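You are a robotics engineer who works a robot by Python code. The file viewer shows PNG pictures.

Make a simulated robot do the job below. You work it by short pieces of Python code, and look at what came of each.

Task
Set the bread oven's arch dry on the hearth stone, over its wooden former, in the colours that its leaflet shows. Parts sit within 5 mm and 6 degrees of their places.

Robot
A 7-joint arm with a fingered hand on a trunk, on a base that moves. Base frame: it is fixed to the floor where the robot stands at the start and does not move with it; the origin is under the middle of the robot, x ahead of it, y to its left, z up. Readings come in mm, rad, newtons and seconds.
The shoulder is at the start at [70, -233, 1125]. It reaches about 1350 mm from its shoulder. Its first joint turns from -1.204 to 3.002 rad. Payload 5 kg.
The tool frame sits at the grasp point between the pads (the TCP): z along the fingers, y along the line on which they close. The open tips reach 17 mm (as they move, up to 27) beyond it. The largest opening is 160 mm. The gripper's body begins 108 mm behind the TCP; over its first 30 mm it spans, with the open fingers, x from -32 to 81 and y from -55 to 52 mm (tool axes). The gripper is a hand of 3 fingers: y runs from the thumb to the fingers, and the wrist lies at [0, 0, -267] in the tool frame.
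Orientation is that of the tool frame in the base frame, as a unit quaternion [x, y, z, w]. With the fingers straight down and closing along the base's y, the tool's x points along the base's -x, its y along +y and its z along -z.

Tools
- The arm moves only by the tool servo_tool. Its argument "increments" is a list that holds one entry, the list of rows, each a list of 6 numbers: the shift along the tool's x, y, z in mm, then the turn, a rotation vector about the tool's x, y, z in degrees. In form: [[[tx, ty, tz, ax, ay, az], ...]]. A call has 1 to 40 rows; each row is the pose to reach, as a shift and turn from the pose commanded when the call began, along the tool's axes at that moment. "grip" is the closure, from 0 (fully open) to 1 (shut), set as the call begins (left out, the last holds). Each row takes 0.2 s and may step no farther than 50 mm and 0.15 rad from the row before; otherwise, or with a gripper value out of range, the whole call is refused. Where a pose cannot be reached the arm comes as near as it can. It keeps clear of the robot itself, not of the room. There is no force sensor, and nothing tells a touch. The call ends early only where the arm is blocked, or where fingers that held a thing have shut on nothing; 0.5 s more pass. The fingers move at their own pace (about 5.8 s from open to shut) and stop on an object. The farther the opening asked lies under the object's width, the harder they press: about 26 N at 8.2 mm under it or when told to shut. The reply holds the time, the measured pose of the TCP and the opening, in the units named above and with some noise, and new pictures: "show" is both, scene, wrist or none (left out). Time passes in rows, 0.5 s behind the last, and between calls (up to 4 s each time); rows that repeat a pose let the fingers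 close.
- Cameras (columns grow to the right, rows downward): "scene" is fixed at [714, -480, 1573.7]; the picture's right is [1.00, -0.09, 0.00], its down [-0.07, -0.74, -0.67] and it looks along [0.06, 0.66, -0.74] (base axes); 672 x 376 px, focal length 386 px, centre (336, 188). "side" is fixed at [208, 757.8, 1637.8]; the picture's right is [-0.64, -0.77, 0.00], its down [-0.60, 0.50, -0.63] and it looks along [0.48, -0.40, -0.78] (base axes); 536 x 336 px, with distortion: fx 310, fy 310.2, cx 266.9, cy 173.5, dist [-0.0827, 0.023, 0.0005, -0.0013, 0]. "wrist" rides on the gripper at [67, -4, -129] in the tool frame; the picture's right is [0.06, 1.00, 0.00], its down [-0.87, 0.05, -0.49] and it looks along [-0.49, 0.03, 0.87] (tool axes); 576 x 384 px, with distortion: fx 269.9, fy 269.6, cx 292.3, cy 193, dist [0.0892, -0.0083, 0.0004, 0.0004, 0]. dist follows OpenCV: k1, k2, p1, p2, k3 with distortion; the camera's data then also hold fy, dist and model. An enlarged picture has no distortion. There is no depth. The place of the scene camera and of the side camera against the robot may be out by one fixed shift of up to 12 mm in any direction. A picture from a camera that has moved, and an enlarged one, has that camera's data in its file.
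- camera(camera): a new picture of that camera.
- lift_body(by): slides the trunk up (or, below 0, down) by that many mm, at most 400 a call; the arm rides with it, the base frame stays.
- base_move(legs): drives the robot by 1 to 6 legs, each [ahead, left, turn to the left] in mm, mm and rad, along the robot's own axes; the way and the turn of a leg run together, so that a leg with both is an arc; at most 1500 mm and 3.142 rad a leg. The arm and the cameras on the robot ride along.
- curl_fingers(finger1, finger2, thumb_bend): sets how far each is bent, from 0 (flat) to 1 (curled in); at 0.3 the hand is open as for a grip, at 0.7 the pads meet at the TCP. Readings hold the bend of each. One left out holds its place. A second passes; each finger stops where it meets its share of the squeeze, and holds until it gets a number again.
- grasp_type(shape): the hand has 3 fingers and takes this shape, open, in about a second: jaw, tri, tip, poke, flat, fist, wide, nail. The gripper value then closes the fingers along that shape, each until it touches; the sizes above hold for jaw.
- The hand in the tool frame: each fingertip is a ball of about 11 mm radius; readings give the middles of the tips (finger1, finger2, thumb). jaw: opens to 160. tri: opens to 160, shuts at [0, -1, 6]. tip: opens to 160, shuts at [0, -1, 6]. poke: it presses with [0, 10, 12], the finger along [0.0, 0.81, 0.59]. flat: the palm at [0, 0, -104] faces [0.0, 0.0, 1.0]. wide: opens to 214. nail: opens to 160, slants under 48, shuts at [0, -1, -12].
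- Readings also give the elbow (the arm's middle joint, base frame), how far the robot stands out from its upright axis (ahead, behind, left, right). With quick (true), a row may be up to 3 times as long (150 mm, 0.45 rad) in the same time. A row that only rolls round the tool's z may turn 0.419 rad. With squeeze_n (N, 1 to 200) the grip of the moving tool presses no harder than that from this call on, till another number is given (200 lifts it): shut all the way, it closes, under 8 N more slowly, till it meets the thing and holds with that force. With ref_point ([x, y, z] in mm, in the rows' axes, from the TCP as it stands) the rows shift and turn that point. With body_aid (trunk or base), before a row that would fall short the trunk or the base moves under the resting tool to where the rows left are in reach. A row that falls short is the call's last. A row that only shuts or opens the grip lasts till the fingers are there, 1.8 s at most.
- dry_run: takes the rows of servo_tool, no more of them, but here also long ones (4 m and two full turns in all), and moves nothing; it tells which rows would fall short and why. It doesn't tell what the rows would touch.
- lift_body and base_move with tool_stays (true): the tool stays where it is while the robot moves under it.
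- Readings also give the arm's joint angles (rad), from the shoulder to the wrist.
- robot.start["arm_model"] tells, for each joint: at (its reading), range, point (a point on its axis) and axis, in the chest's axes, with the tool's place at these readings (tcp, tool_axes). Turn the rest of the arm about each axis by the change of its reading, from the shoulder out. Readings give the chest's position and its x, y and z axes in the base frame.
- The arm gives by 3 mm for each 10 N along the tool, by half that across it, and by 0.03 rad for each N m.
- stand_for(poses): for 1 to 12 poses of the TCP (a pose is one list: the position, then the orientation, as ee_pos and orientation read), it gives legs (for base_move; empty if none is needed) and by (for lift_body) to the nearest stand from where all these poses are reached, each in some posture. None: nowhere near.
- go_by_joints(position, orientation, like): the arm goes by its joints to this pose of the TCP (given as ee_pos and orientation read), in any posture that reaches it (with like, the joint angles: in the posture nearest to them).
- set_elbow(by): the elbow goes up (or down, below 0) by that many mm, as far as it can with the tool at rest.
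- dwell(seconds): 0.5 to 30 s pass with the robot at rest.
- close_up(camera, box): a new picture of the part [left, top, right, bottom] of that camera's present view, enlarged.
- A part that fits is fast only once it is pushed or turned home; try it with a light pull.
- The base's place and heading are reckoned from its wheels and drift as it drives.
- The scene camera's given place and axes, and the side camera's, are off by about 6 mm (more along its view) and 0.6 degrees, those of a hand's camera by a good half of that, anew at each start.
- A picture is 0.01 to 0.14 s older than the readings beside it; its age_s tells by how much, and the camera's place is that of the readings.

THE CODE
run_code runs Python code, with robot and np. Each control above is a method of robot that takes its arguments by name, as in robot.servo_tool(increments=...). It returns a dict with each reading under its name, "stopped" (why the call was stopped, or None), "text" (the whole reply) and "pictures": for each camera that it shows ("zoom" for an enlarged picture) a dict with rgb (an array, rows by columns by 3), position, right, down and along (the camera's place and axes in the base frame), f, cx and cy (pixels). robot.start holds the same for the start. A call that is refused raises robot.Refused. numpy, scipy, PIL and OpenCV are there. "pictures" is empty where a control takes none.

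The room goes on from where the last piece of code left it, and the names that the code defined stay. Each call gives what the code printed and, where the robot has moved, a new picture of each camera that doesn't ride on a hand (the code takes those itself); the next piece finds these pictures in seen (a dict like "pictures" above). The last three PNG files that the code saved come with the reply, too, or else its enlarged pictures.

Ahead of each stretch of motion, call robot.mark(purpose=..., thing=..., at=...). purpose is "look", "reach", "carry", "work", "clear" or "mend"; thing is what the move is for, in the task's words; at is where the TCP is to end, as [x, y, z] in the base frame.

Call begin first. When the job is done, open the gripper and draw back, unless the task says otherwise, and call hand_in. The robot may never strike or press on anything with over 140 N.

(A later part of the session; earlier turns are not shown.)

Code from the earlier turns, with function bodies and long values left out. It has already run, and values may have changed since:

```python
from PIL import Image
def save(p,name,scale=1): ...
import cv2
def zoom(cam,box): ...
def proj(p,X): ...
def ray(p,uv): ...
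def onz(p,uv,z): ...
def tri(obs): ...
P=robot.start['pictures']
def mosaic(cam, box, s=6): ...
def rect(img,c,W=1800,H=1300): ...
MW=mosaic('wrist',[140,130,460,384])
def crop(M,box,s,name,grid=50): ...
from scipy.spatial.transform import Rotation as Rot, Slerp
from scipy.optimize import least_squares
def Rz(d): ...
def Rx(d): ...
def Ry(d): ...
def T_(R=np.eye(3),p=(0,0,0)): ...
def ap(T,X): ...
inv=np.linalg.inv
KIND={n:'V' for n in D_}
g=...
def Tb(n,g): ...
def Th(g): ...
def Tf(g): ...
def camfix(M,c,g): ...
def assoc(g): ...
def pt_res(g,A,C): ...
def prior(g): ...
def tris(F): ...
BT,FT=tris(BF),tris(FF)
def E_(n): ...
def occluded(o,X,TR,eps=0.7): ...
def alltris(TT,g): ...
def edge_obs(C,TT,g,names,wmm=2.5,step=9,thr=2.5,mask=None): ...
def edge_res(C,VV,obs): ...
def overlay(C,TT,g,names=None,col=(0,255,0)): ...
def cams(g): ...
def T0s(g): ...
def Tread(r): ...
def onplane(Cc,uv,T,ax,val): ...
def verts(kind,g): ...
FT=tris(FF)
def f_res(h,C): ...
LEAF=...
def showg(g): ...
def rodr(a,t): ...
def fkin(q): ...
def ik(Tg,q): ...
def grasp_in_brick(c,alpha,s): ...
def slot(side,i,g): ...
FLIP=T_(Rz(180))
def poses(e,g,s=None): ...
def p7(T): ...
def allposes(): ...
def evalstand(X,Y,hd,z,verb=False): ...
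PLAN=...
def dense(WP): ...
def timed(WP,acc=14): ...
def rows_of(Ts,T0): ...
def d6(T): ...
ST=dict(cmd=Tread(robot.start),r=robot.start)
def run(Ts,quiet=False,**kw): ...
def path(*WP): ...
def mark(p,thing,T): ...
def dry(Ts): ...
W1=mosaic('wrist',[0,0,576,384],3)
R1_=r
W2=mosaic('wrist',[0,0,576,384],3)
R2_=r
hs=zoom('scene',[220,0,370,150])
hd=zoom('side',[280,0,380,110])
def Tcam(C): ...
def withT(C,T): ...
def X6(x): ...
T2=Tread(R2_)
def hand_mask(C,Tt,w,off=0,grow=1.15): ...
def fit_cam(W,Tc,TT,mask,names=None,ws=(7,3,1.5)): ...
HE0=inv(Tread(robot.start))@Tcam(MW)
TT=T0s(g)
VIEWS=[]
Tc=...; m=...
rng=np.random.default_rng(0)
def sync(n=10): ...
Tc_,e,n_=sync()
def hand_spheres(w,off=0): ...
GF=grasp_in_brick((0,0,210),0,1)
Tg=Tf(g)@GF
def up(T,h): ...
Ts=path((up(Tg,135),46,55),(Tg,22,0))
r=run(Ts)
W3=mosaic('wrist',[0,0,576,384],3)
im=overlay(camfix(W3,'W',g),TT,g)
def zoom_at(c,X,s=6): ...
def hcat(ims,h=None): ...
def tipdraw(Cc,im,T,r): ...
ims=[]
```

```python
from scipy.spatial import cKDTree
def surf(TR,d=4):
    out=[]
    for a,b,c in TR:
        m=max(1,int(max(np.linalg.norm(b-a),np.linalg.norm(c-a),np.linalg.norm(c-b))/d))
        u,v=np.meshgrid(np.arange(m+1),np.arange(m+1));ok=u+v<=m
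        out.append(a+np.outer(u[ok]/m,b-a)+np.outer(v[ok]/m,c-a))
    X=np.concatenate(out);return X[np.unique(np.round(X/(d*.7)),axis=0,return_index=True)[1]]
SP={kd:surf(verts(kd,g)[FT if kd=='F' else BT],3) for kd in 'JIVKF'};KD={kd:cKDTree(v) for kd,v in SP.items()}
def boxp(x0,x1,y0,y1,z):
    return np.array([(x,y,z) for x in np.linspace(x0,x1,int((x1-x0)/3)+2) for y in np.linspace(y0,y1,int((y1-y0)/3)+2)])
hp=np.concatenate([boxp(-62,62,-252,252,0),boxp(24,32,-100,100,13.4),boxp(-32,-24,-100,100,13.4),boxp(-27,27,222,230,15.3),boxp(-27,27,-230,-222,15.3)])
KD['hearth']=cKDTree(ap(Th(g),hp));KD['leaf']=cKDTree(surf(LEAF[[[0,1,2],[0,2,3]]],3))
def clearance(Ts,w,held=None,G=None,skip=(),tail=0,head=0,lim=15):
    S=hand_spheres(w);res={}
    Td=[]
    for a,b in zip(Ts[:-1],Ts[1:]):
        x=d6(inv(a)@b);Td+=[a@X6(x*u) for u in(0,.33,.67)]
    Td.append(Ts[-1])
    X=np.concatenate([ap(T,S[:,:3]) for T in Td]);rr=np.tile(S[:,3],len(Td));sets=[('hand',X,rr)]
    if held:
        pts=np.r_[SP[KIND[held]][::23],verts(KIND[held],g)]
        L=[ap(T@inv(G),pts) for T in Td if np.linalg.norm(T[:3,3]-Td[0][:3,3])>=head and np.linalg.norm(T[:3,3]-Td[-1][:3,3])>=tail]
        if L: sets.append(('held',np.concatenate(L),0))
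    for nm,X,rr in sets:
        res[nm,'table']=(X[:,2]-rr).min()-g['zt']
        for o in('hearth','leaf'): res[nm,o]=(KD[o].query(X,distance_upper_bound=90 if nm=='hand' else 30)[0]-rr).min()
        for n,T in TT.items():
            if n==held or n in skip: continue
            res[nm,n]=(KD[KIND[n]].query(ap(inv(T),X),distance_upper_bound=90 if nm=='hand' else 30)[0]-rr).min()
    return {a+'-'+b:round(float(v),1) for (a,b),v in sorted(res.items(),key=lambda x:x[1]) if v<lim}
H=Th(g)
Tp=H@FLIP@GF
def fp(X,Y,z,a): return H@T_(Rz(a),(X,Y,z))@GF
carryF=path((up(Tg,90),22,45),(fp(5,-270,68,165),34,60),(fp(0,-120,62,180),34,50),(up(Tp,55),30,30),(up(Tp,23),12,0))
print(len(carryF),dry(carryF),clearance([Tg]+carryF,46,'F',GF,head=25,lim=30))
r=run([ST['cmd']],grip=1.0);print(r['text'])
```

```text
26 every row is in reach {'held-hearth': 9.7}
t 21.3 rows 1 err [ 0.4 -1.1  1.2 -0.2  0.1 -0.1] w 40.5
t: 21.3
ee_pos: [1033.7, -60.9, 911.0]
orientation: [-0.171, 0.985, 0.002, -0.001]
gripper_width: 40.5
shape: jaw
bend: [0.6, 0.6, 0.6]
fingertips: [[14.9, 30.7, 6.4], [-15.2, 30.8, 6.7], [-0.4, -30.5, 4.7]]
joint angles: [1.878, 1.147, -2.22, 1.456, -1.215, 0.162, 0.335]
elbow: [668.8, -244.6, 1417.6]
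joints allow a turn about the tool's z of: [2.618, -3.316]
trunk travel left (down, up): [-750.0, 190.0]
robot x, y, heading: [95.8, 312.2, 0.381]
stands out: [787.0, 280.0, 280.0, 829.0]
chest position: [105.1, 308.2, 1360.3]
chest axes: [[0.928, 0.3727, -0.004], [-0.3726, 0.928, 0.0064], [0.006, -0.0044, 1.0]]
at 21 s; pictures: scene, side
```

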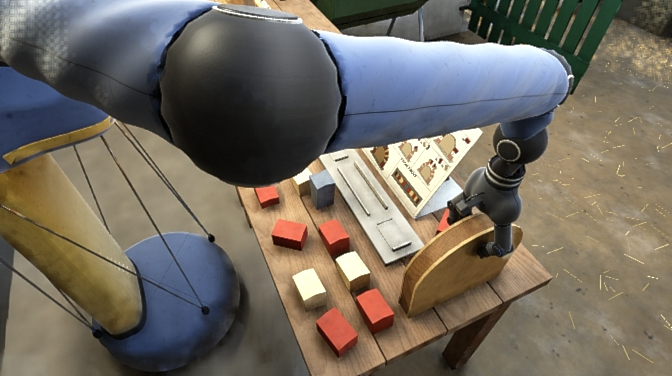

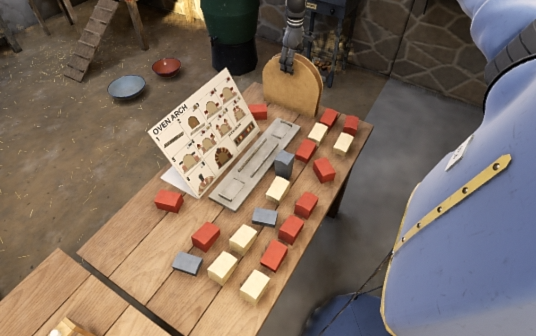

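```python
def fit_obj(n,T0,views,ws=(5,2.5,1.2),cen=None,sig=(10,5),step=6):
    V=verts(KIND[n],g);cen=T_(p=V.mean(0) if cen is None else cen);T=T0
    for w in ws:
        TT2=dict(TT);TT2[n]=T
        obs=[edge_obs(Cc,TT2,g,[n],w,step=step,mask=m) for Cc,m in views]
        def f(x):
            VV={n:ap(T0@cen@X6(x)@inv(cen),V)}
            return np.concatenate([edge_res(Cc,VV,o) for (Cc,m),o in zip(views,obs)]+[x[:3]/sig[0],x[3:]/sig[1]])
        s=least_squares(f,d6(inv(cen)@inv(T0)@T@cen),loss='cauchy',f_scale=w/2.5);T=T0@cen@X6(s.x)@inv(cen)
    return T,([sum(len(O) for _,O in o) for o in obs],round(float(np.median(abs(s.fun))),2))
def fixed_views(X,s=6,Tt=None):
    r=ST['r'];Tt=Tread(r) if Tt is None else Tt;out=[]
    for c in 'SD':
        Z=zoom_at(c,X,s);out.append((Z,hand_mask(Z,Tt,r['gripper_width'])))
    return out
def thin_overlay(Cc,names):
    im=cv2.resize(Cc['rgb'],None,fx=2,fy=2,interpolation=cv2.INTER_CUBIC);C2=dict(Cc);C2.update(rgb=im,f=Cc['f']*2,cx=Cc['cx']*2+.5,cy=Cc['cy']*2+.5)
    return overlay(C2,TT,g,names)
def showviews(views,names,fn='a.png',h=480):
    Image.fromarray(hcat([thin_overlay(Cc,names) for Cc,m in views],h)).save(fn)
mark('carry','wooden former',Tp)
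r=run(path((up(Tg,35),14,0)));print(r['fingertips'])
vw=fixed_views(ap(Tf(g),(0,0,160)),2.4)
TT['F'],q=fit_obj('F',up(Tf(g),32),vw,ws=(3,2,1.2));print(q,d6(inv(Tf(g))@TT['F']));showviews(vw,['F'])
```

```text
t 22.6 rows 4 err [-0.  -1.1  0.9 -0.2 -0.  -0.1] w 40.4
[[14.9, 30.7, 6.4], [-15.2, 30.8, 6.7], [-0.4, -30.5, 4.7]]
([173, 183], 0.6) [ 0. -0. 32. -0. -0.  0.]
at 23 s; pictures: scene, side, a.png
```

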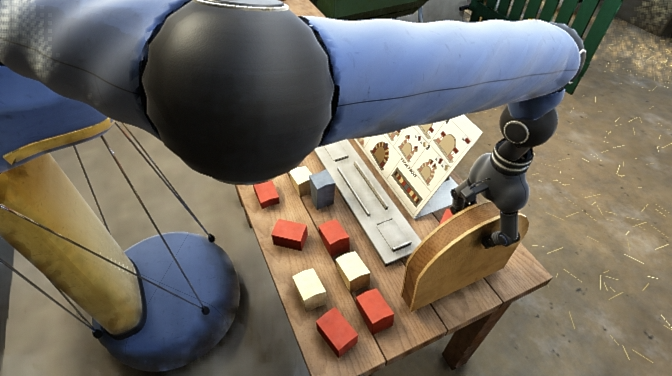

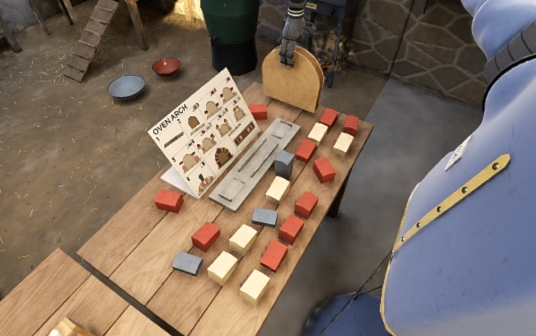

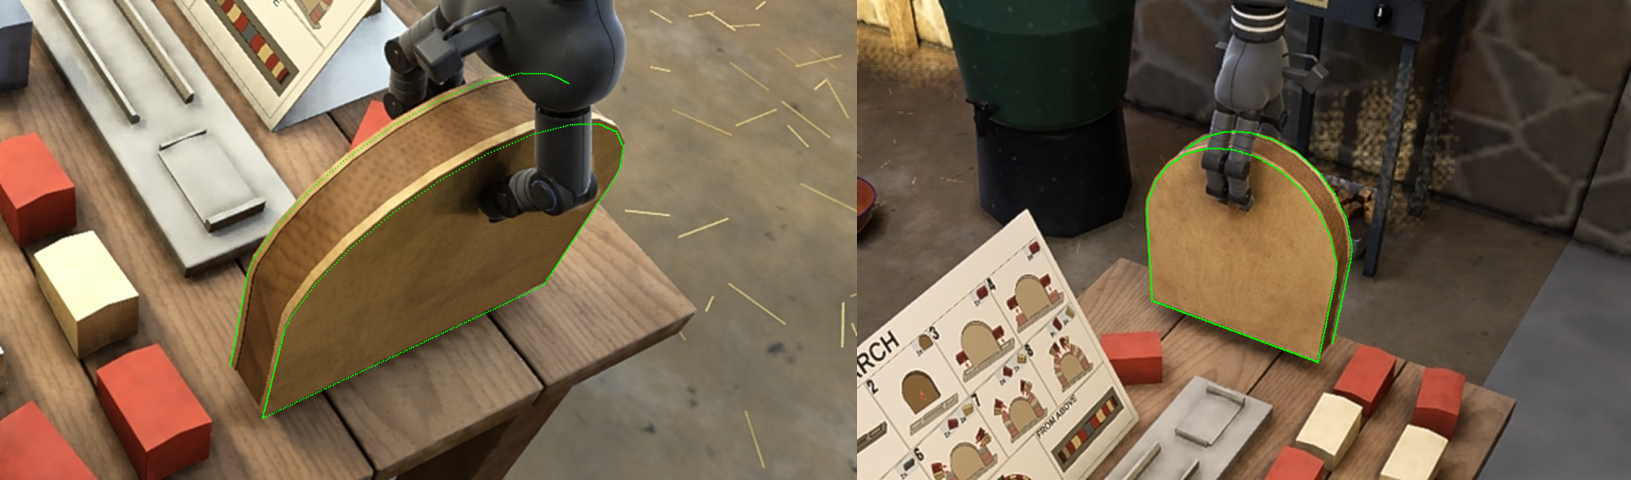

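```python
def fit_obj(n,T0,views,ws=(5,2.5,1.2),cen=None,sig=(10,5),step=6):
    V=verts(KIND[n],g);cen=T_(p=V.mean(0) if cen is None else cen);T=T0;x0=np.zeros(6)
    for w in ws:
        TT2=dict(TT);TT2[n]=T
        obs=[edge_obs(Cc,TT2,g,[n],w,step=step,mask=m) for Cc,m in views]
        def f(dx):
            x=x0+dx;VV={n:ap(T0@cen@X6(x)@inv(cen),V)}
            return np.concatenate([edge_res(Cc,VV,o) for (Cc,m),o in zip(views,obs)]+[x[:3]/sig[0],x[3:]/sig[1]])
        s=least_squares(f,np.zeros(6),loss='cauchy',f_scale=w/2.5);x0=x0+s.x;T=T0@cen@X6(x0)@inv(cen)
    return T,([sum(len(O) for _,O in o) for o in obs],round(float(np.median(abs(s.fun))),2))
TT['F'],q=fit_obj('F',up(Tf(g),34),vw,ws=(3,2,1.2));dF=d6(inv(Tf(g))@TT['F']);print(q,dF)
assert dF[2]>31
Ts=path((up(Tg,90),24,45),(fp(5,-270,68,165),36,60),(fp(0,-120,62,180),36,50),(up(Tp,55),30,30),(up(Tp,24),12,0))
r=run(Ts);print(r['text'])
def big_views(X,s=4,half=(60,60)):
    r=ST['r'];out=[]
    for c in 'SD':
        cam={'S':'scene','D':'side'}[c];u=proj(P[cam],X).astype(int)
        Z=camfix(mosaic(cam,[max(0,u[0]-half[0]),max(0,u[1]-half[1]),u[0]+half[0],u[1]+half[1]],s),c,g);out.append((Z,hand_mask(Z,Tread(r),r['gripper_width'])))
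    return out
vw=big_views(ap(H,(0,0,140)),6,(65,75))
TT['F'],q=fit_obj('F',Tread(r)@inv(GF),vw,ws=(4,2,1.2));print(q,d6(inv(H)@TT['F']@FLIP))
Image.fromarray(hcat([overlay(Z,TT,g,['F']) for Z,m in vw])).save('a.png')
```

```text
([181, 183], 0.15) [ 0.7 -2.3 35.  -0.7  0.2  0. ]
t 27.9 rows 24 err [ 0.1 -1.1 -0.7 -0.1  0.1  0.1] w 40.4
t: 27.9
ee_pos: [860.6, 268.5, 956.9]
orientation: [0.816, -0.578, 0.0, 0.001]
gripper_width: 40.4
shape: jaw
bend: [0.6, 0.6, 0.6]
fingertips: [[14.9, 30.7, 6.4], [-15.2, 30.8, 6.7], [-0.4, -30.5, 4.7]]
joint angles: [1.93, 0.85, -2.171, 1.976, -1.187, 0.086, -0.456]
elbow: [746.0, -110.6, 1476.7]
joints allow a turn about the tool's z of: [3.491, -2.618]
trunk travel left (down, up): [-750.0, 190.0]
robot x, y, heading: [95.8, 312.2, 0.381]
stands out: [775.0, 280.0, 280.0, 740.0]
chest position: [106.1, 309.5, 1359.5]
chest axes: [[0.9279, 0.3728, -0.0047], [-0.3727, 0.9279, 0.0048], [0.0062, -0.0027, 1.0]]
([175, 175], 0.17) [ 3.9  1.  24.8  0.5 -0.5 -0.3]
at 28 s; pictures: scene, side, a.png
```

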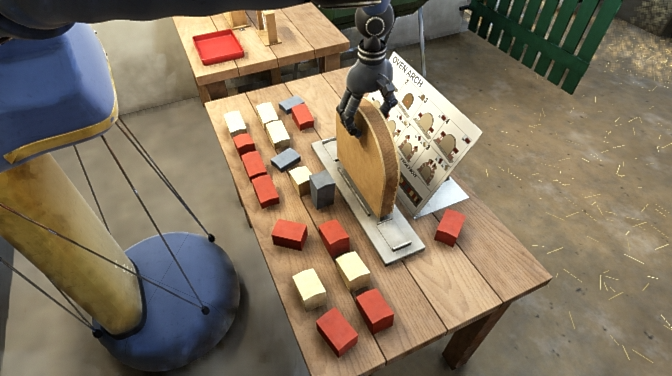

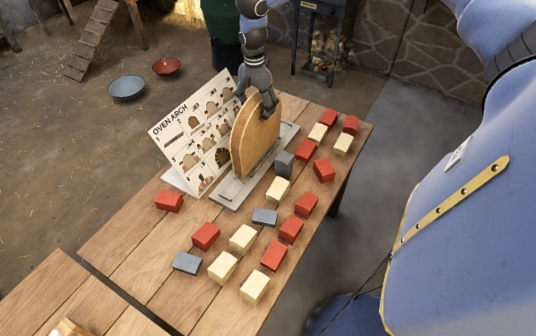

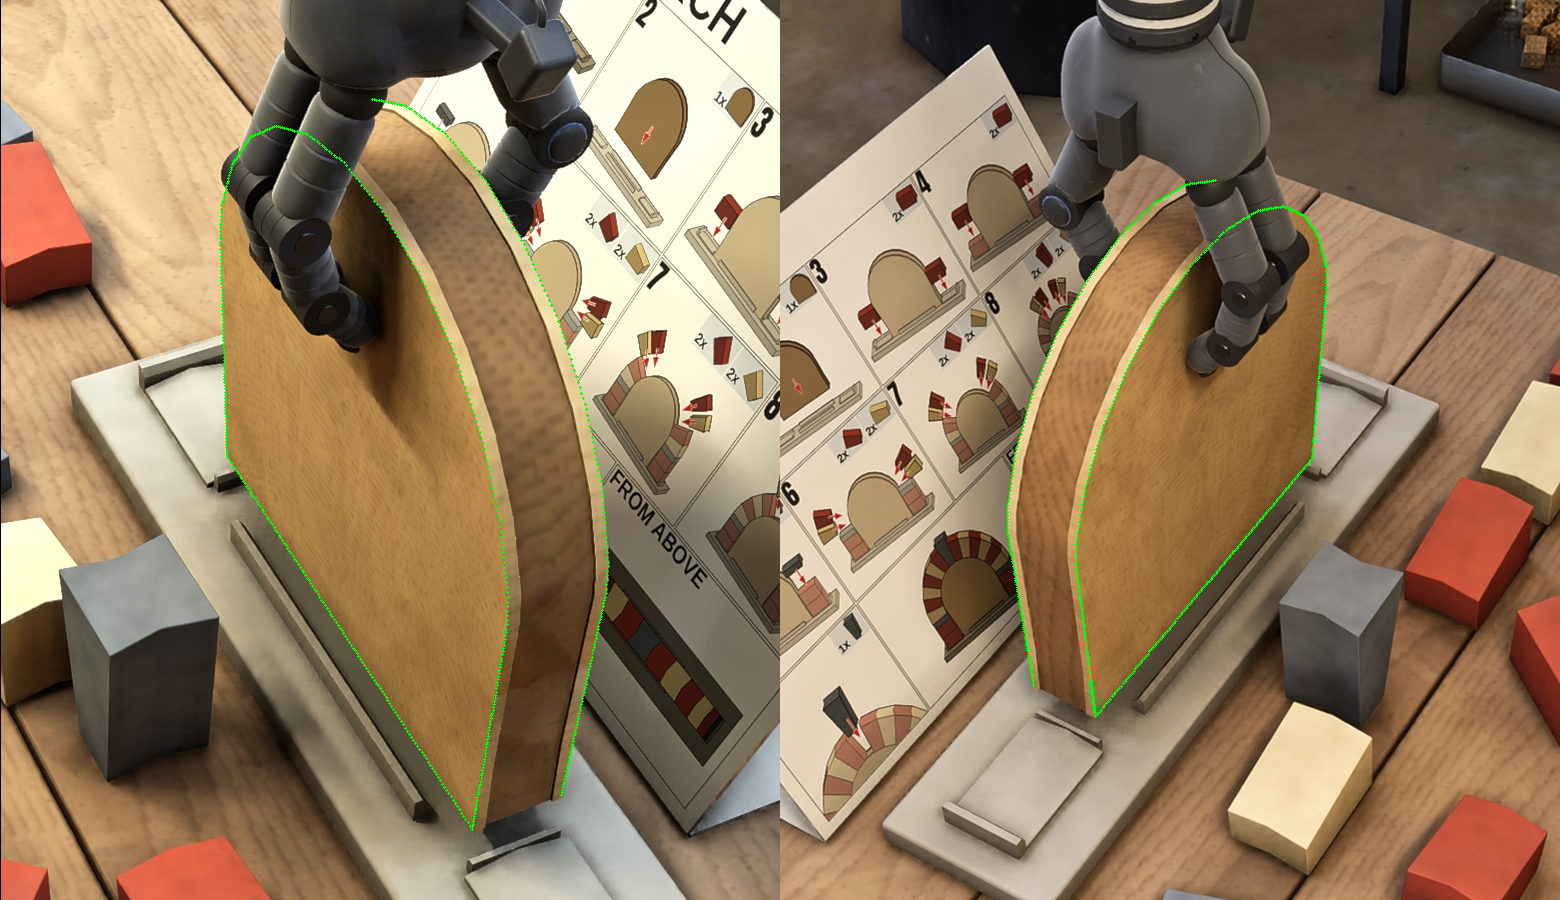

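```python
Dl=H@FLIP@inv(TT['F']);Te=Dl@ST['cmd']
mark('carry','wooden former',Te)
r=run(path((up(Te,16),6,3),(up(Te,-.3),5,0)))
vw=big_views(ap(H,(0,0,125)),6,(65,75))
TT['F'],q=fit_obj('F',H@FLIP,vw,ws=(3,2,1.2));print(q,d6(inv(H)@TT['F']@FLIP))
Image.fromarray(hcat([overlay(Z,TT,g,['F']) for Z,m in vw],700)).save('a.png')
```

```text
t 29.5 rows 5 err [ 0.  -1.5 -0.6  0.1 -0.1 -0.1] w 40.4
([175, 174], 0.23) [ 0.7 -0.5  0.7  0.  -0.2  0.2]
at 30 s; pictures: scene, side, a.png
```

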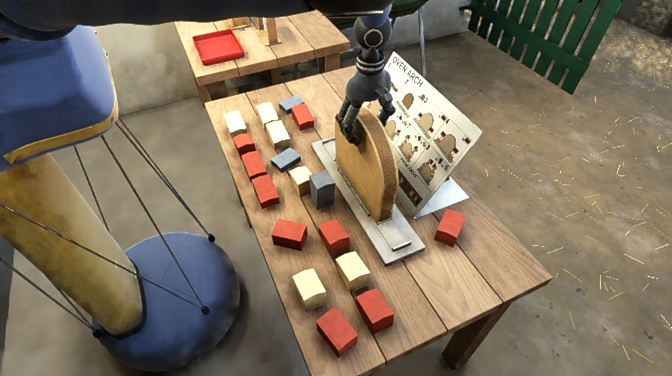

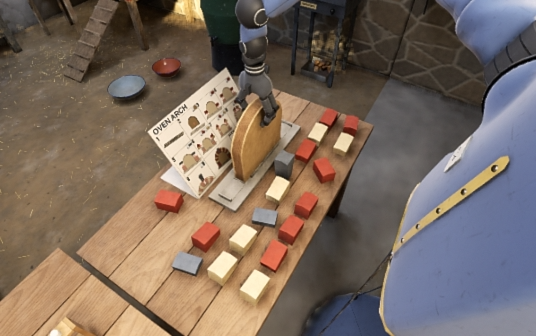

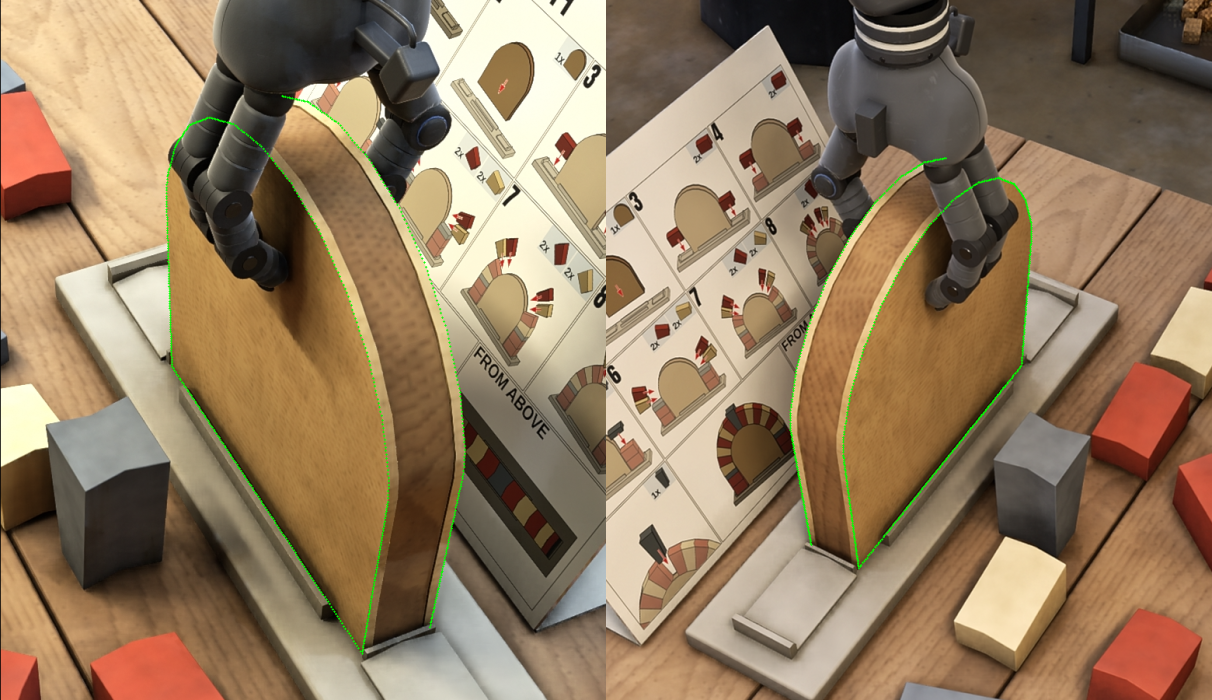

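```python
Tt=Tread(r);print(onplane(vw[0][0],np.array([(232,205),(247,265)])/.7778,Tt,0,28.5),onplane(vw[0][0],np.array([(435,128)])/.7778,Tt,0,16),onplane(vw[1][0],np.array([(961-606,248),(953-606,289)])/.7778,Tt,0,-28.5),onplane(vw[1][0],np.array([(822-606,184)])/.7778,Tt,0,-16))
OPEN=76;GO=1-OPEN/160
mark('clear','wooden former',up(Te,110))
r=run([up(Te,-.8)],grip=GO);print(r['fingertips'])
vw=big_views(ap(H,(0,0,125)),6,(65,75))
TT['F'],q=fit_obj('F',H@FLIP,vw,ws=(2,1.2));print(q,d6(inv(H)@TT['F']@FLIP))
vw=fixed_views(TT['J4'][:3,3]+[0,0,25]);T4,q=fit_obj('J4',TT['J4'],vw,ws=(2,1.2));print('J4',q,d6(inv(TT['J4'])@T4))
def checkplan(PL):
    global TT
    keep=dict(TT)
    for e in PL:
        a,b=poses(e,g);n=e[0]
        c1=clearance([up(a,60),a],OPEN,skip=[n],lim=20);TT[n]=slot(e[1],e[2],g);c2=clearance([b],OPEN,skip=[n],lim=20)
        print(e[:5],'pick',c1,'place',c2)
    TT=keep
checkplan(PLAN)
```

```text
[[ 28.5  62.3 -55.3]
 [ 28.5  52.3 -12.2]] [[ 16.  -63.3 -54.7]] [[-28.5  56.  -52.2]
 [-28.5  48.9 -11.9]] [[-16.  -66.8 -49.9]]
t 30.9 rows 1 err [-0.5 -1.2 -0.   0.1 -0.1 -0.1] w 75.5
[[15.0, 47.4, 7.0], [-15.5, 48.5, 7.3], [0.9, -50.0, 5.3]]
([168, 169], 0.24) [ 0.8 -0.1  0.6  0.  -0.1  0.1]
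J4 ([76, 0], 0.11) [-0.   0.1 -0.1  0.  -0.1  0.1]
('J4', 'R', 0, 1, 20) pick {'hand-table': 9.5, 'hand-leaf': 16.3} place {'hand-hearth': 12.8}
('R4', 'L', 0, 0, 27) pick {'hand-R6': 6.4, 'hand-table': 7.9} place {'hand-hearth': 11.2}
('J3', 'L', 1, 0, 18) pick {'hand-table': 10.0, 'hand-leaf': 14.1} place {'hand-R4': 19.3}
('J1', 'R', 1, 1, 20) pick {'hand-table': 9.5} place {'hand-J4': 19.0}
('I1', 'R', 2, 1, 10) pick {'hand-C5': -1.8, 'hand-table': -1.1, 'hand-C4': -0.7} place {'hand-J1': 12.7}
('I2', 'L', 2, 0, 10) pick {'hand-R5': -8.3, 'hand-table': -1.1} place {'hand-J3': 12.7}
('C3', 'L', 3, 0, 10) pick {'hand-table': 6.9, 'hand-C1': 12.7} place {'hand-I2': 17.3}
('C5', 'R', 3, 0, 8) pick {'hand-table': 7.4, 'hand-R3': 15.4, 'hand-hearth': 19.5} place {'hand-I1': 17.6}
('R1', 'R', 4, 0, 20) pick {'hand-table': 4.5, 'hand-C4': 14.4} place {'hand-C5': 15.5}
('R5', 'L', 4, 0, 15) pick {'hand-table': 5.7, 'hand-C4': 13.0} place {'hand-C3': 16.3}
('C1', 'L', 5, 0, 22) pick {'hand-table': 4.0} place {'hand-R5': 15.3}
('C2', 'R', 5, 0, 30) pick {'hand-table': 2.3, 'hand-C6': 10.6} place {'hand-R1': 14.3}
('R6', 'R', 6, 0, 35) pick {'hand-table': 1.3} place {'hand-C2': 13.7}
('R2', 'L', 6, 0, 28) pick {'hand-table': 2.7} place {'hand-C1': 14.5}
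('C4', 'L', 7, 0, 28) pick {'hand-table': 2.7} place {'hand-R2': 14.5}
('C6', 'R', 7, 0, 42) pick {'hand-table': -0.0, 'hand-hearth': 17.2} place {'hand-R6': 13.1}
('J2', 'R', 8, 0, 48) pick {'hand-table': -1.0, 'hand-hearth': 16.0} place {'hand-C6': 12.6}
('R3', 'L', 8, 0, 35) pick {'hand-table': 1.3} place {'hand-C4': 13.7}
('K', 'L', 9, 0, 0) pick {'hand-F': 10.9} place {'hand-R3': 12.9, 'hand-J2': 12.9}
at 31 s; pictures: scene, side, 245_zoom.png, 246_zoom.png, 247_zoom.png
```

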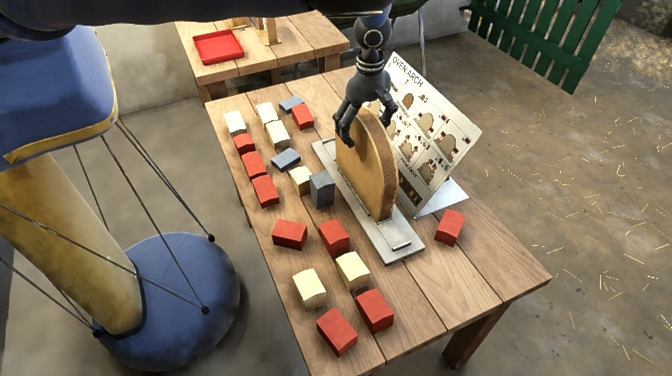

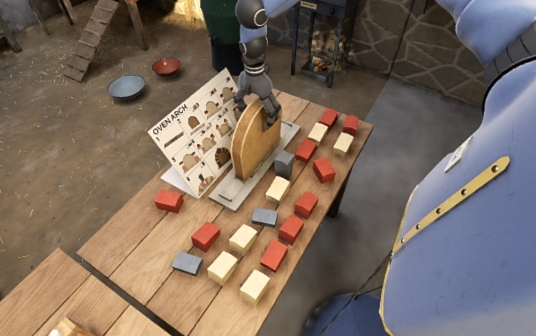

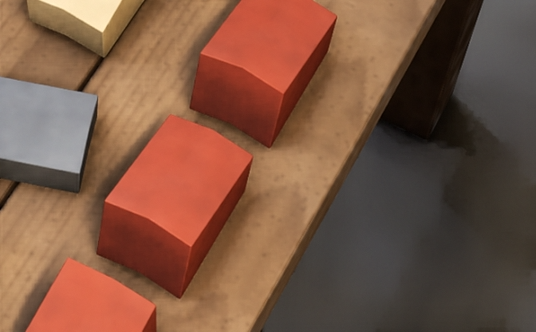

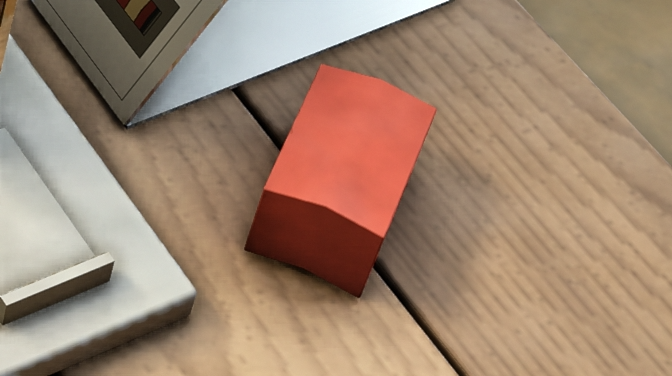

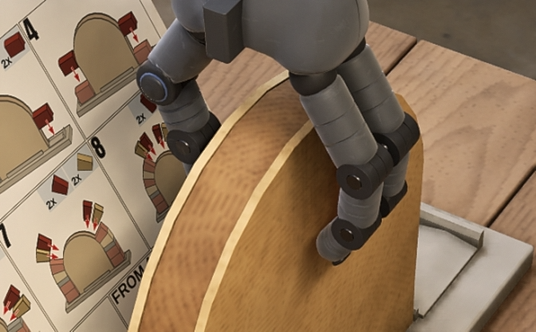

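```python
def hand_spheres(w,off=0):
    S=[];t=w/2+10.8
    for x,s,rr in((15,1,13.),(-15,1,13.),(0,-1,14.5)):
        tt=t+s*off
        ch=np.array([(tt,6.5,11.3),(tt*.64+30.5,-13,rr-.5) if s>0 else (tt*.7+23,-20,rr-.5),(tt*.42+48,-54,rr+1) if s>0 else (tt*.4+52.5,-53,rr+2),(42,-104,rr+1)])
        for a,b,m in zip(ch[:-1],ch[1:],(3,5,7)):
            for u in np.linspace(0,1,m,endpoint=False):
                y,z,q=a*(1-u)+b*u;S.append((x,s*y,z,q))
    for z in(-125,-145,-170):
        for y in(-36,-12,12,36):
            for x in(-14,14): S.append((x,y*(1 if z>-150 else .7),z,21))
    S+=[(0,0,-205,42),(0,0,-267,60),(72,-4,-136,19),(50,-4,-142,12),(-43,0,-135,14),(-43,0,-155,14)]
    return np.array(S)
keep=dict(TT)
for n in('J1','J3','J4','R4'): TT.pop(n)
for n,side,fl in(('I1','R',1),('I2','L',0),('I2','L',1),('I1','L',1)):
    for al in(0,8):
        for y in(-18,-12,-6,0,6,12,18):
            a,b=poses((n,side,2,fl,al,(0,y,15.5)),g)
            print(n,side,fl,al,y,clearance([up(a,60),up(a,30),a],68,skip=[n],lim=16),clearance([b],76,skip=[n],lim=25))
TT=keep
```

```text
I1 R 1 0 -18 {'hand-C4': -10.0, 'hand-table': 3.7, 'hand-C5': 12.2} {'hand-F': 17.3}
I1 R 1 0 -12 {'hand-C4': -8.0, 'hand-table': 3.7, 'hand-C5': 9.9} {'hand-F': 20.0}
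I1 R 1 0 -6 {'hand-C4': -6.2, 'hand-table': 3.7, 'hand-C5': 7.5} {'hand-F': 23.5}
I1 R 1 0 0 {'hand-C4': -4.1, 'hand-table': 3.7, 'hand-C5': 5.2} {}
I1 R 1 0 6 {'hand-C4': -2.1, 'hand-C5': 3.5, 'hand-table': 3.7} {}
I1 R 1 0 12 {'hand-C4': 0.3, 'hand-C5': 2.6, 'hand-table': 3.7} {}
I1 R 1 0 18 {'hand-C5': 1.6, 'hand-table': 3.7, 'hand-C4': 4.3, 'hand-R2': 13.3} {}
I1 R 1 8 -18 {'hand-C4': -9.4, 'hand-table': 1.6, 'hand-C5': 10.3} {'hand-F': 17.3}
I1 R 1 8 -12 {'hand-C4': -7.4, 'hand-table': 1.6, 'hand-C5': 7.9} {'hand-F': 20.0}
I1 R 1 8 -6 {'hand-C4': -5.3, 'hand-table': 1.6, 'hand-C5': 5.6} {'hand-F': 23.5}
I1 R 1 8 0 {'hand-C4': -3.0, 'hand-table': 1.6, 'hand-C5': 3.6} {}
I1 R 1 8 6 {'hand-C4': -0.8, 'hand-table': 1.6, 'hand-C5': 2.5} {}
I1 R 1 8 12 {'hand-table': 1.6, 'hand-C5': 1.9, 'hand-C4': 2.3, 'hand-R2': 14.3} {}
I1 R 1 8 18 {'hand-C5': 0.8, 'hand-table': 1.6, 'hand-C4': 6.7, 'hand-R2': 8.6} {}
I2 L 0 0 -18 {'hand-R5': -11.0, 'hand-table': 3.7} {'hand-F': 0.3}
I2 L 0 0 -12 {'hand-R5': -10.6, 'hand-table': 3.7} {'hand-F': 4.1}
I2 L 0 0 -6 {'hand-R5': -9.4, 'hand-table': 3.7} {'hand-F': 8.1}
I2 L 0 0 0 {'hand-R5': -7.8, 'hand-table': 3.7} {'hand-F': 12.1}
I2 L 0 0 6 {'hand-R5': -6.3, 'hand-table': 3.7} {'hand-F': 16.0}
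I2 L 0 0 12 {'hand-R5': -4.8, 'hand-table': 3.7} {'hand-F': 20.0}
I2 L 0 0 18 {'hand-R5': -3.2, 'hand-table': 3.7} {'hand-F': 24.0}
I2 L 0 8 -18 {'hand-R5': -11.0, 'hand-table': 1.6} {'hand-F': 17.0}
I2 L 0 8 -12 {'hand-R5': -9.7, 'hand-table': 1.6} {'hand-F': 19.8}
I2 L 0 8 -6 {'hand-R5': -8.1, 'hand-table': 1.6} {'hand-F': 23.3}
I2 L 0 8 0 {'hand-R5': -6.5, 'hand-table': 1.6} {}
I2 L 0 8 6 {'hand-R5': -5.0, 'hand-table': 1.6} {}
I2 L 0 8 12 {'hand-R5': -3.4, 'hand-table': 1.6} {}
I2 L 0 8 18 {'hand-R5': -0.8, 'hand-table': 1.6} {}
I2 L 1 0 -18 {'hand-R5': -6.4, 'hand-table': 3.7} {'hand-F': 0.3}
I2 L 1 0 -12 {'hand-R5': -7.8, 'hand-table': 3.7} {'hand-F': 4.1}
I2 L 1 0 -6 {'hand-R5': -9.4, 'hand-table': 3.7} {'hand-F': 8.1}
I2 L 1 0 0 {'hand-R5': -10.3, 'hand-table': 3.7} {'hand-F': 12.1}
I2 L 1 0 6 {'hand-R5': -11.5, 'hand-table': 3.7} {'hand-F': 16.0}
I2 L 1 0 12 {'hand-R5': -12.0, 'hand-table': 3.7} {'hand-F': 20.0}
I2 L 1 0 18 {'hand-R5': -11.8, 'hand-table': 3.7} {'hand-F': 24.0}
I2 L 1 8 -18 {'hand-R5': -8.8, 'hand-table': 1.6} {'hand-F': 17.0}
I2 L 1 8 -12 {'hand-R5': -10.0, 'hand-table': 1.6} {'hand-F': 19.8}
I2 L 1 8 -6 {'hand-R5': -11.3, 'hand-table': 1.6} {'hand-F': 23.3}
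I2 L 1 8 0 {'hand-R5': -12.0, 'hand-table': 1.6} {}
I2 L 1 8 6 {'hand-R5': -11.9, 'hand-table': 1.6} {}
I2 L 1 8 12 {'hand-R5': -11.5, 'hand-table': 1.6} {}
I2 L 1 8 18 {'hand-R5': -11.8, 'hand-table': 1.6} {}
I1 L 1 0 -18 {'hand-C4': -1.0, 'hand-C5': 3.2, 'hand-table': 3.7} {'hand-F': 0.3}
I1 L 1 0 -12 {'hand-C5': 0.8, 'hand-C4': 1.3, 'hand-table': 3.7} {'hand-F': 4.1}
I1 L 1 0 -6 {'hand-C5': -0.8, 'hand-C4': 3.7, 'hand-table': 3.7} {'hand-F': 8.1}
I1 L 1 0 0 {'hand-C5': -1.8, 'hand-table': 3.7, 'hand-C4': 6.1} {'hand-F': 12.1}
I1 L 1 0 6 {'hand-C5': -3.3, 'hand-table': 3.7, 'hand-C4': 9.6} {'hand-F': 16.0}
I1 L 1 0 12 {'hand-C5': -5.0, 'hand-table': 3.7, 'hand-C4': 14.0} {'hand-F': 20.0}
I1 L 1 0 18 {'hand-C5': -6.6, 'hand-table': 3.7} {'hand-F': 24.0}
I1 L 1 8 -18 {'hand-C4': 0.3, 'hand-C5': 1.1, 'hand-table': 1.6} {'hand-F': 17.0}
I1 L 1 8 -12 {'hand-C5': -0.9, 'hand-table': 1.6, 'hand-C4': 2.6} {'hand-F': 19.8}
I1 L 1 8 -6 {'hand-C5': -2.4, 'hand-table': 1.6, 'hand-C4': 5.0} {'hand-F': 23.3}
I1 L 1 8 0 {'hand-C5': -3.5, 'hand-table': 1.6, 'hand-C4': 8.0} {}
I1 L 1 8 6 {'hand-C5': -4.4, 'hand-table': 1.6, 'hand-C4': 12.1} {}
I1 L 1 8 12 {'hand-C5': -5.5, 'hand-table': 1.6} {}
I1 L 1 8 18 {'hand-C5': -6.9, 'hand-table': 1.6} {}
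at 31 s; pictures: none, as the robot has not moved
```

```python
Tt=Tread(r);ims=[]
for Z,m in fixed_views(ap(Tt,(0,0,-45))):
    im=cv2.resize(Z['rgb'],None,fx=2,fy=2,interpolation=cv2.INTER_CUBIC);S=hand_spheres(r['gripper_width'])
    for i in(0,3,8,15,18,23,30,33,38):
        x=ap(Tt,S[i,:3]);u=proj(Z,x)*2;cv2.circle(im,(int(u[0]),int(u[1])),int(2*S[i,3]*Z['f']/((x-Z['position'])@Z['along'])),(0,255,255),1)
    ims.append(im)
Image.fromarray(hcat(ims,620)).save('a.png')
from scipy.optimize import differential_evolution
def Ggen(c,al,s,roll): return T_(Ry(roll),c)@grasp_in_brick((0,0,0),al,s)
def optg(n,nb,fl,s,w=64):
    B=Tb(n,g)@(FLIP if fl else np.eye(4));S=hand_spheres(w)[:45];S2=hand_spheres(51)[:45]
    def f(x,v=False):
        G=Ggen((x[0],x[1],x[2]),x[3],s,x[4]);T=B@G
        X=np.concatenate([ap(T@T_(p=(0,0,-h)),S[:,:3]) for h in(0,8,16,30)]);rr=np.tile(S[:,3],4)
        c=min((KD[KIND[m]].query(ap(inv(TT[m]),X))[0]-rr).min() for m in nb)
        tp=ap(G,np.r_[S[[0,15,30],:3],S2[[0,15,30],:3]])
        pen=np.maximum(0,13-tp[:,2]).sum()+np.maximum(0,tp[3:,2]-18.5).sum()
        gap=w/2-27-abs(x[0])
        if v: return round(c,1),round(gap,1),tp[3:,2]
        return -min(c,gap+.5)+3*pen+.02*abs(x[1])
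    o=differential_evolution(f,[(-4,4),(-20,20),(13,19),(-10,10),(-6,6)],maxiter=25,popsize=8,seed=0,polish=False)
    T=B@Ggen(o.x[:3],o.x[3],s,o.x[4]);print(n,'flip',fl,'s',s,'az',round(np.degrees(np.arctan2(T[1,1],T[0,1]))%360),o.x,f(o.x,True))
for s in(1,-1):
    optg('I1',['C4','C5','R2'],0,s);optg('I2',['R5'],0,s,60)
```

```text
I1 flip 0 s 1 az 308 [-1.7  9.6 18.9  0.   0.1] (np.float64(3.8), np.float64(3.3), array([18.3, 18.3, 18.5]))
I2 flip 0 s 1 az 303 [-2.1 19.9 15.7  5.  -3.1] (np.float64(1.4), np.float64(0.9), array([15.9, 18.5, 13.3]))
I1 flip 0 s -1 az 128 [ -0.  -18.4  16.8  -3.   -3.1] (np.float64(5.5), np.float64(5.0), array([13.6, 15.2, 18.3]))
I2 flip 0 s -1 az 123 [ 0.  18.1 17.4 10.  -1.8] (np.float64(3.6), np.float64(3.0), array([18.4, 13.1, 18. ]))
at 31 s; pictures: none, as the robot has not moved
```

View /workdir/runs/start0/a.png

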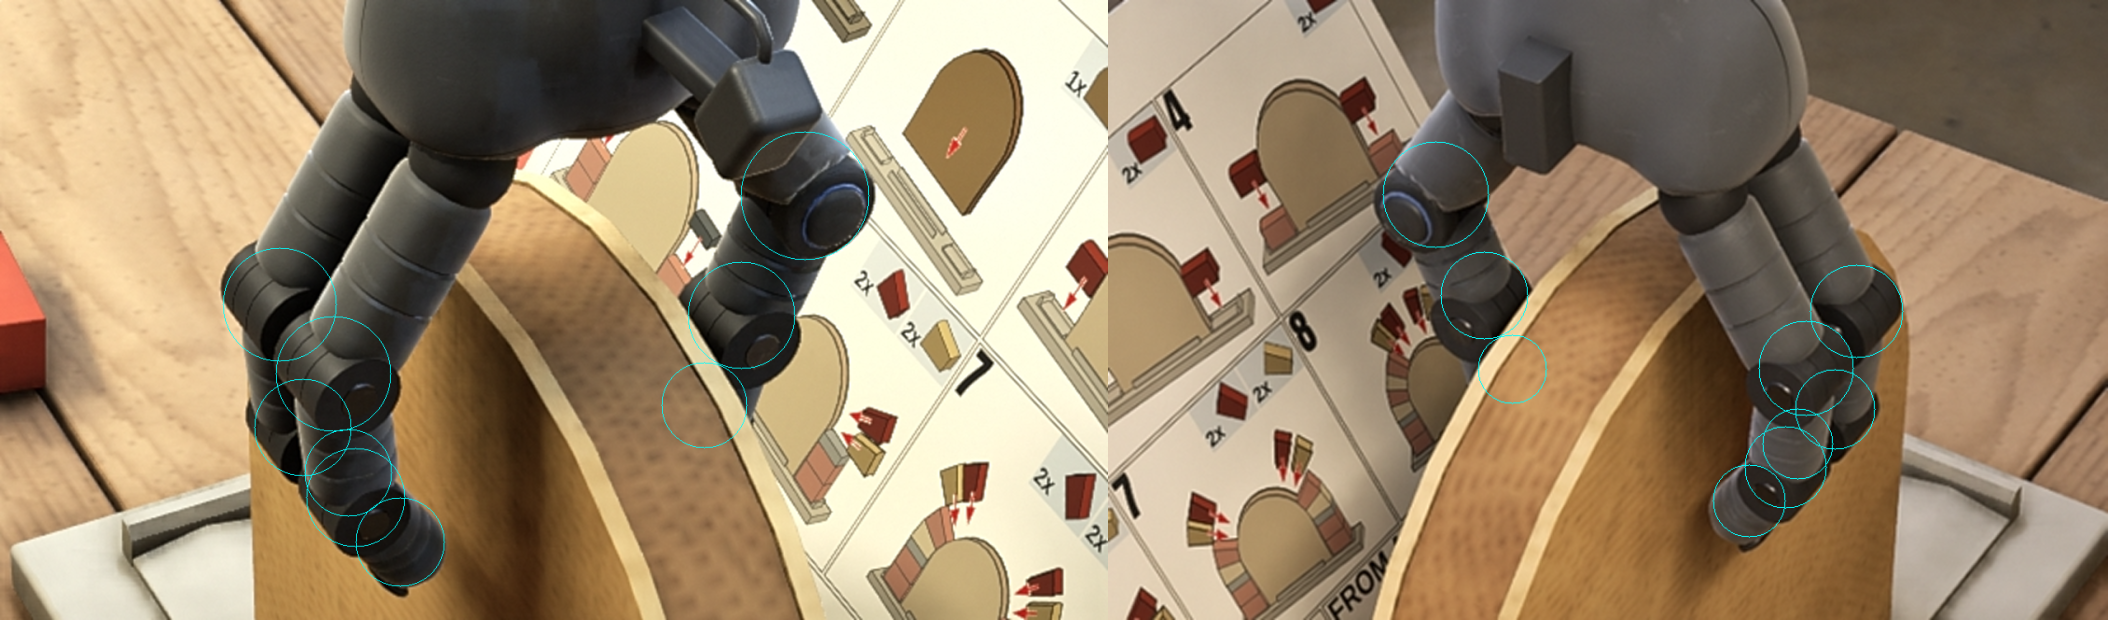

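```python
OFF=H[:3,:3]@np.array([1.6,-.5,0.])
def cm(T): return T_(p=-OFF)@T
def sh(T,d): return T_(p=H[:3,:3]@np.array(d,float))@T
def at(T,p): return T_(T[:3,:3],ap(H,p))
def hc(T): return ap(inv(H),T[:3,3])
def back(T,d): return T@T_(p=(0,0,-d))
def mix(A,B,u,p): return T_(Slerp([0,1],Rot.from_matrix([A[:3,:3],B[:3,:3]]))(u).as_matrix(),ap(H,p))
vc=(0,3,25.5)
PLAN=[('J4','R',0,1,18,(0,3,28),0),('R4','L',0,0,27,(0,0,28),0),('J3','L',1,0,18,(0,3,28),0),('J1','R',1,1,18,(0,3,28),0),
('I1','R',2,1,3,(0,18,16.5),2),('I2','L',2,0,7,(0,18,16.8),-1.8),
('C3','L',3,0,10,vc,0),('C5','R',3,0,8,vc,0),('R1','R',4,0,18,vc,0),('R5','L',4,0,15,vc,0),
('C1','L',5,0,20,vc,0),('C2','R',5,0,24,vc,0),('R6','R',6,0,28,vc,0),('R2','L',6,0,26,vc,0),
('C4','L',7,0,28,vc,0),('C6','R',7,0,33,vc,0),('J2','R',8,0,38,(0,6,26),0),('R3','L',8,0,35,(0,5,26),0),('K','L',9,0,0,(0,0,78),0)]
PL={e[0]:e for e in PLAN}
def Gof(n):
    _,side,i,fl,al,c,ro=PL[n];return Ggen(c,al,-1 if side=='L' else 1,ro)
def poses(e,g):
    n,side,i,fl=e[:4];G=Gof(n);return Tb(n,g)@(FLIP if fl else np.eye(4))@G,slot(side,i,g)@G
def label(n): return {'J':'red jamb brick','I':'grey impost','K':'grey keystone','V':('cream' if n[0]=='C' else 'red')+' arch brick'}[KIND[n]]
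ALL=allposes();print(evalstand(*ap(inv(H),(104,308,0))[:2],21.8,1360))
n='J4';a,b=poses(PL[n],g);a=cm(a);c0=ST['cmd']
Ts=path((at(c0,(0,-95,290)),32,50),(mix(c0,a,.6,(75,-255,215)),46,60),(back(a,85),40,35),(a,18,0))
print(len(Ts),dry(Ts),clearance([c0]+Ts,OPEN,lim=25))
```

```text
(array([104., 308.]), [(0.06, 'J2p', 5), (0.06, 'C6p', 5), (0.07, 'R6p', 5), (0.1, 'R3', 5), (0.11, 'C2p', 5)])
17 every row is in reach {'hand-J4': 9.2, 'hand-table': 11.6, 'hand-F': 11.9, 'hand-leaf': 13.2, 'hand-hearth': 24.0}
at 31 s; pictures: scene, side
```

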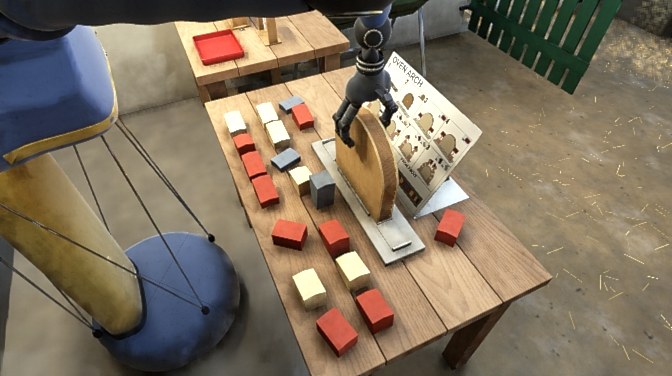

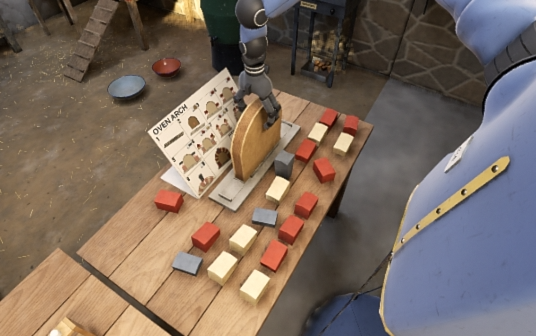

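```python
mark('reach',label(n),a)
r=run(Ts)
HEn=X6([67.3,-4.4,-129.5,-23.6,-22.07,84.37])
CAL=[]
def wrist_view(box=(96,50,480,306)):
    Z=zoom('wrist',box);m=hand_mask(Z,Tcam(Z)@inv(HEn),ST['r']['gripper_width'],grow=1.1);return Z,m
def hand_mask(C,Tt,w,off=0,grow=1.15):
    S=hand_spheres(w,off);S[:45,2]+=2;X=ap(Tt,S[:,:3]);m=np.zeros(C['rgb'].shape[:2],np.uint8);dep=(X-C['position'])@C['along']
    if np.linalg.norm(C['position']-Tt[:3,3])<200: X=X[:45]
    for x,d,rr in zip(X,dep,S[:,3]):
        if d>rr+12:
            u=proj(C,x);cv2.circle(m,(int(u[0]),int(u[1])),int(rr*grow*C['f']/d*np.sqrt(np.linalg.norm(x-C['position'])/d)),1,-1)
    return m>0
dHE=X6([-.9,1.,0,-.38,-.03,.03])
def at_grasp(n,show=True):
    r=ST['r'];Z,m=wrist_view();Zc=withT(Z,Tcam(Z)@dHE)
    Tq,q=fit_obj(n,TT[n],[(Zc,m)],sig=(4,1));Tc=TT[n]@inv(Tq)@Tcam(Zc)
    Ttool=Tc@inv(HEn@dHE);CAL.append((n,ST['cmd'],Tread(r),Tcam(Z),Tc))
    print(n,q,'tool(model)-cmd, hearth axes',H[:3,:3].T@(Ttool[:3,3]-ST['cmd'][:3,3]),'rot',d6(inv(ST['cmd'])@Ttool)[3:])
    if show:
        vw=fixed_views(TT[n][:3,3]+[0,0,40]);ims=[tipdraw(Cc,Cc['rgb'].copy(),Ttool,r) for Cc,_ in vw]+[thin_overlay(withT(Z,Tc),[n])]
        Image.fromarray(hcat(ims,376)).save('a.png')
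    return Ttool
at_grasp(n);
```

```text
t 34.8 rows 17 err [-0.4  0.3 -0.1 -0.1  0.2  0.1] w 75.5
J4 ([50], 0.11) tool(model)-cmd, hearth axes [ 2.7  0.6 -1.8] rot [-0.2  0.3 -0.3]
at 35 s; pictures: scene, side, a.png
```

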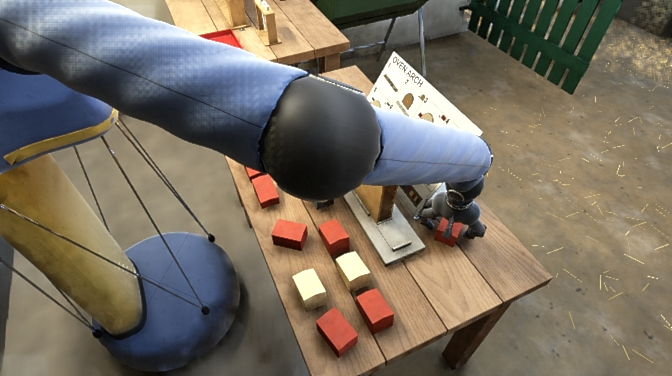

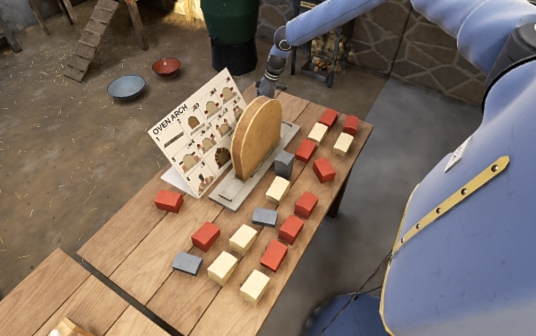

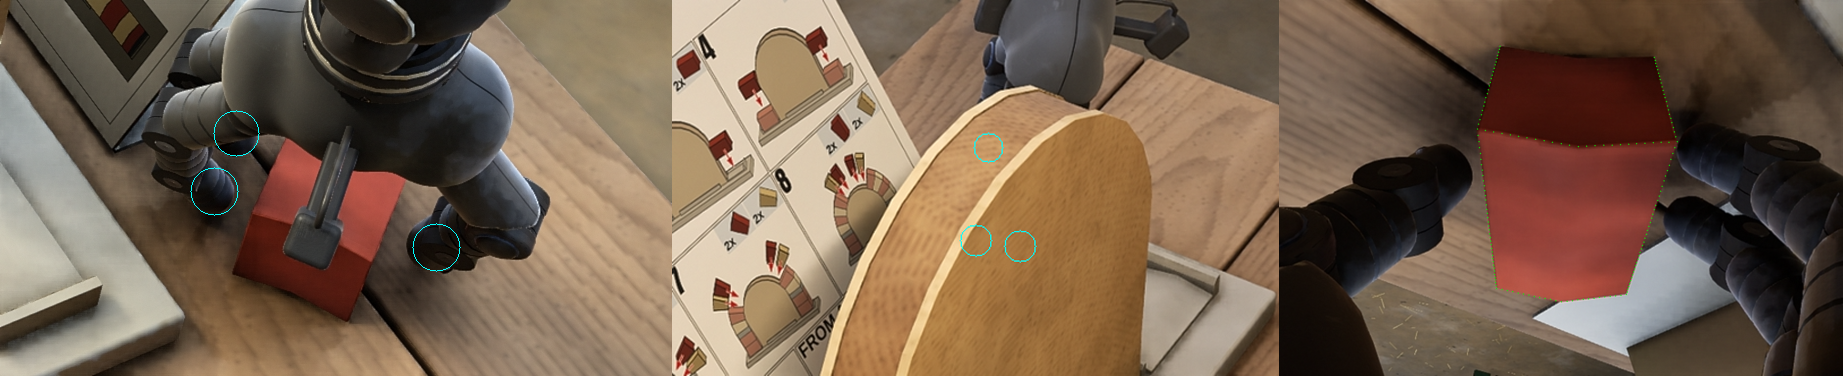

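```python
def measure(n,Tpred,show=True,ws=(4,2,1.1),sig=(4,2)):
    r=ST['r'];vw=fixed_views(ap(Tpred,verts(KIND[n],g).mean(0)))
    W=mosaic('wrist',[0,0,576,384],2);Tc0=T_(p=OFF)@ST['cmd']@HEn@dHE;m=hand_mask(withT(W,Tc0),Tc0@inv(HEn@dHE),r['gripper_width'],grow=1.1)
    V=verts(KIND[n],g);cen=T_(p=V.mean(0));x0=np.zeros(12);HE=HEn@dHE
    near=[o for o in TT if o!=n and np.linalg.norm(TT[o][:3,3]-Tpred[:3,3])<400];VS={o:ap(TT[o],verts(KIND[o],g)) for o in near}
    Tob=lambda x:Tpred@cen@X6(x[:6])@inv(cen);Tca=lambda x:Tc0@inv(HE)@X6(x[6:])@HE
    for w in ws:
        TT[n]=Tob(x0);Wc=withT(W,Tca(x0))
        obs=[edge_obs(Cc,TT,g,[n],w,step=5,mask=mm) for Cc,mm in vw];ow=edge_obs(Wc,TT,g,[n],w,step=5,mask=m);os_=edge_obs(Wc,TT,g,near,w,mask=m)
        def f(dx):
            x=x0+dx;VV=dict(VS);VV[n]=ap(Tob(x),V)
            return np.concatenate([edge_res(Cc,VV,o) for (Cc,_),o in zip(vw,obs)]+[edge_res(withT(W,Tca(x)),VV,ow+os_),x[:3]/sig[0],x[3:6]/sig[1],x[6:9]/2,x[9:]/.4])
        s=least_squares(f,np.zeros(12),loss='cauchy',f_scale=w/2.5);x0=x0+s.x
    TT[n]=Tob(x0);cnt=lambda o:sum(len(O) for _,O in o)
    e=PL[n];print(n,'edges',[cnt(o) for o in obs+[ow,os_]],'res %.2f'%np.median(abs(s.fun)),'vs pred',x0[:6],'hand',x0[6:],'\n   in slot frame',d6(inv(slot(e[1],e[2],g))@TT[n]))
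    CAL.append((n+'h',ST['cmd'],Tread(r),Tcam(W),Tca(x0)))
    if show:
        ims=[thin_overlay(Cc,[n]) for Cc,_ in vw]+[overlay(withT(W,Tca(x0)),TT,g,[n])]
        Image.fromarray(hcat(ims,376)).save('b.png')
    return TT[n]
def close(): return run([ST['cmd']],grip=1.0)
r=close();print(r['fingertips'])
G=Gof(n);c0=ST['cmd'];hv=cm(sh(b,(0,-3,19)))
Ts=path((up(c0,75),24,40),(cm(sh(b,(0,-18,55))),34,30),(hv,14,0))
print(len(Ts),dry(Ts),clearance([c0]+Ts,52,n,G,head=20,lim=20))
mark('carry',label(n),cm(b));r=run(Ts)
measure(n,T_(p=OFF)@ST['cmd']@inv(G));
```

```text
t 36.5 rows 1 err [-0.5  0.   0.5 -0.1  0.2  0.1] w 48.4
[[14.8, 33.6, 5.6], [-14.6, 33.8, 6.4], [-0.9, -37.0, 3.8]]
14 every row is in reach {'held-hearth': 7.2, 'held-F': 7.9, 'hand-table': 11.6, 'hand-leaf': 19.2}
t 39.6 rows 14 err [-0.4  0.8  0.2 -0.1 -0.1  0.2] w 48.3
J4 edges [36, 41, 45, 89] res 0.14 vs pred [-1.5  0.1  0.5  0.1  0.1 -0.3] hand [-1.  -1.9  2.3 -0.2 -0.2  0.1] 
   in slot frame [-1.6  3.2 19.5  0.1  0.1 -0.3]
at 40 s; pictures: scene, side, b.png
```

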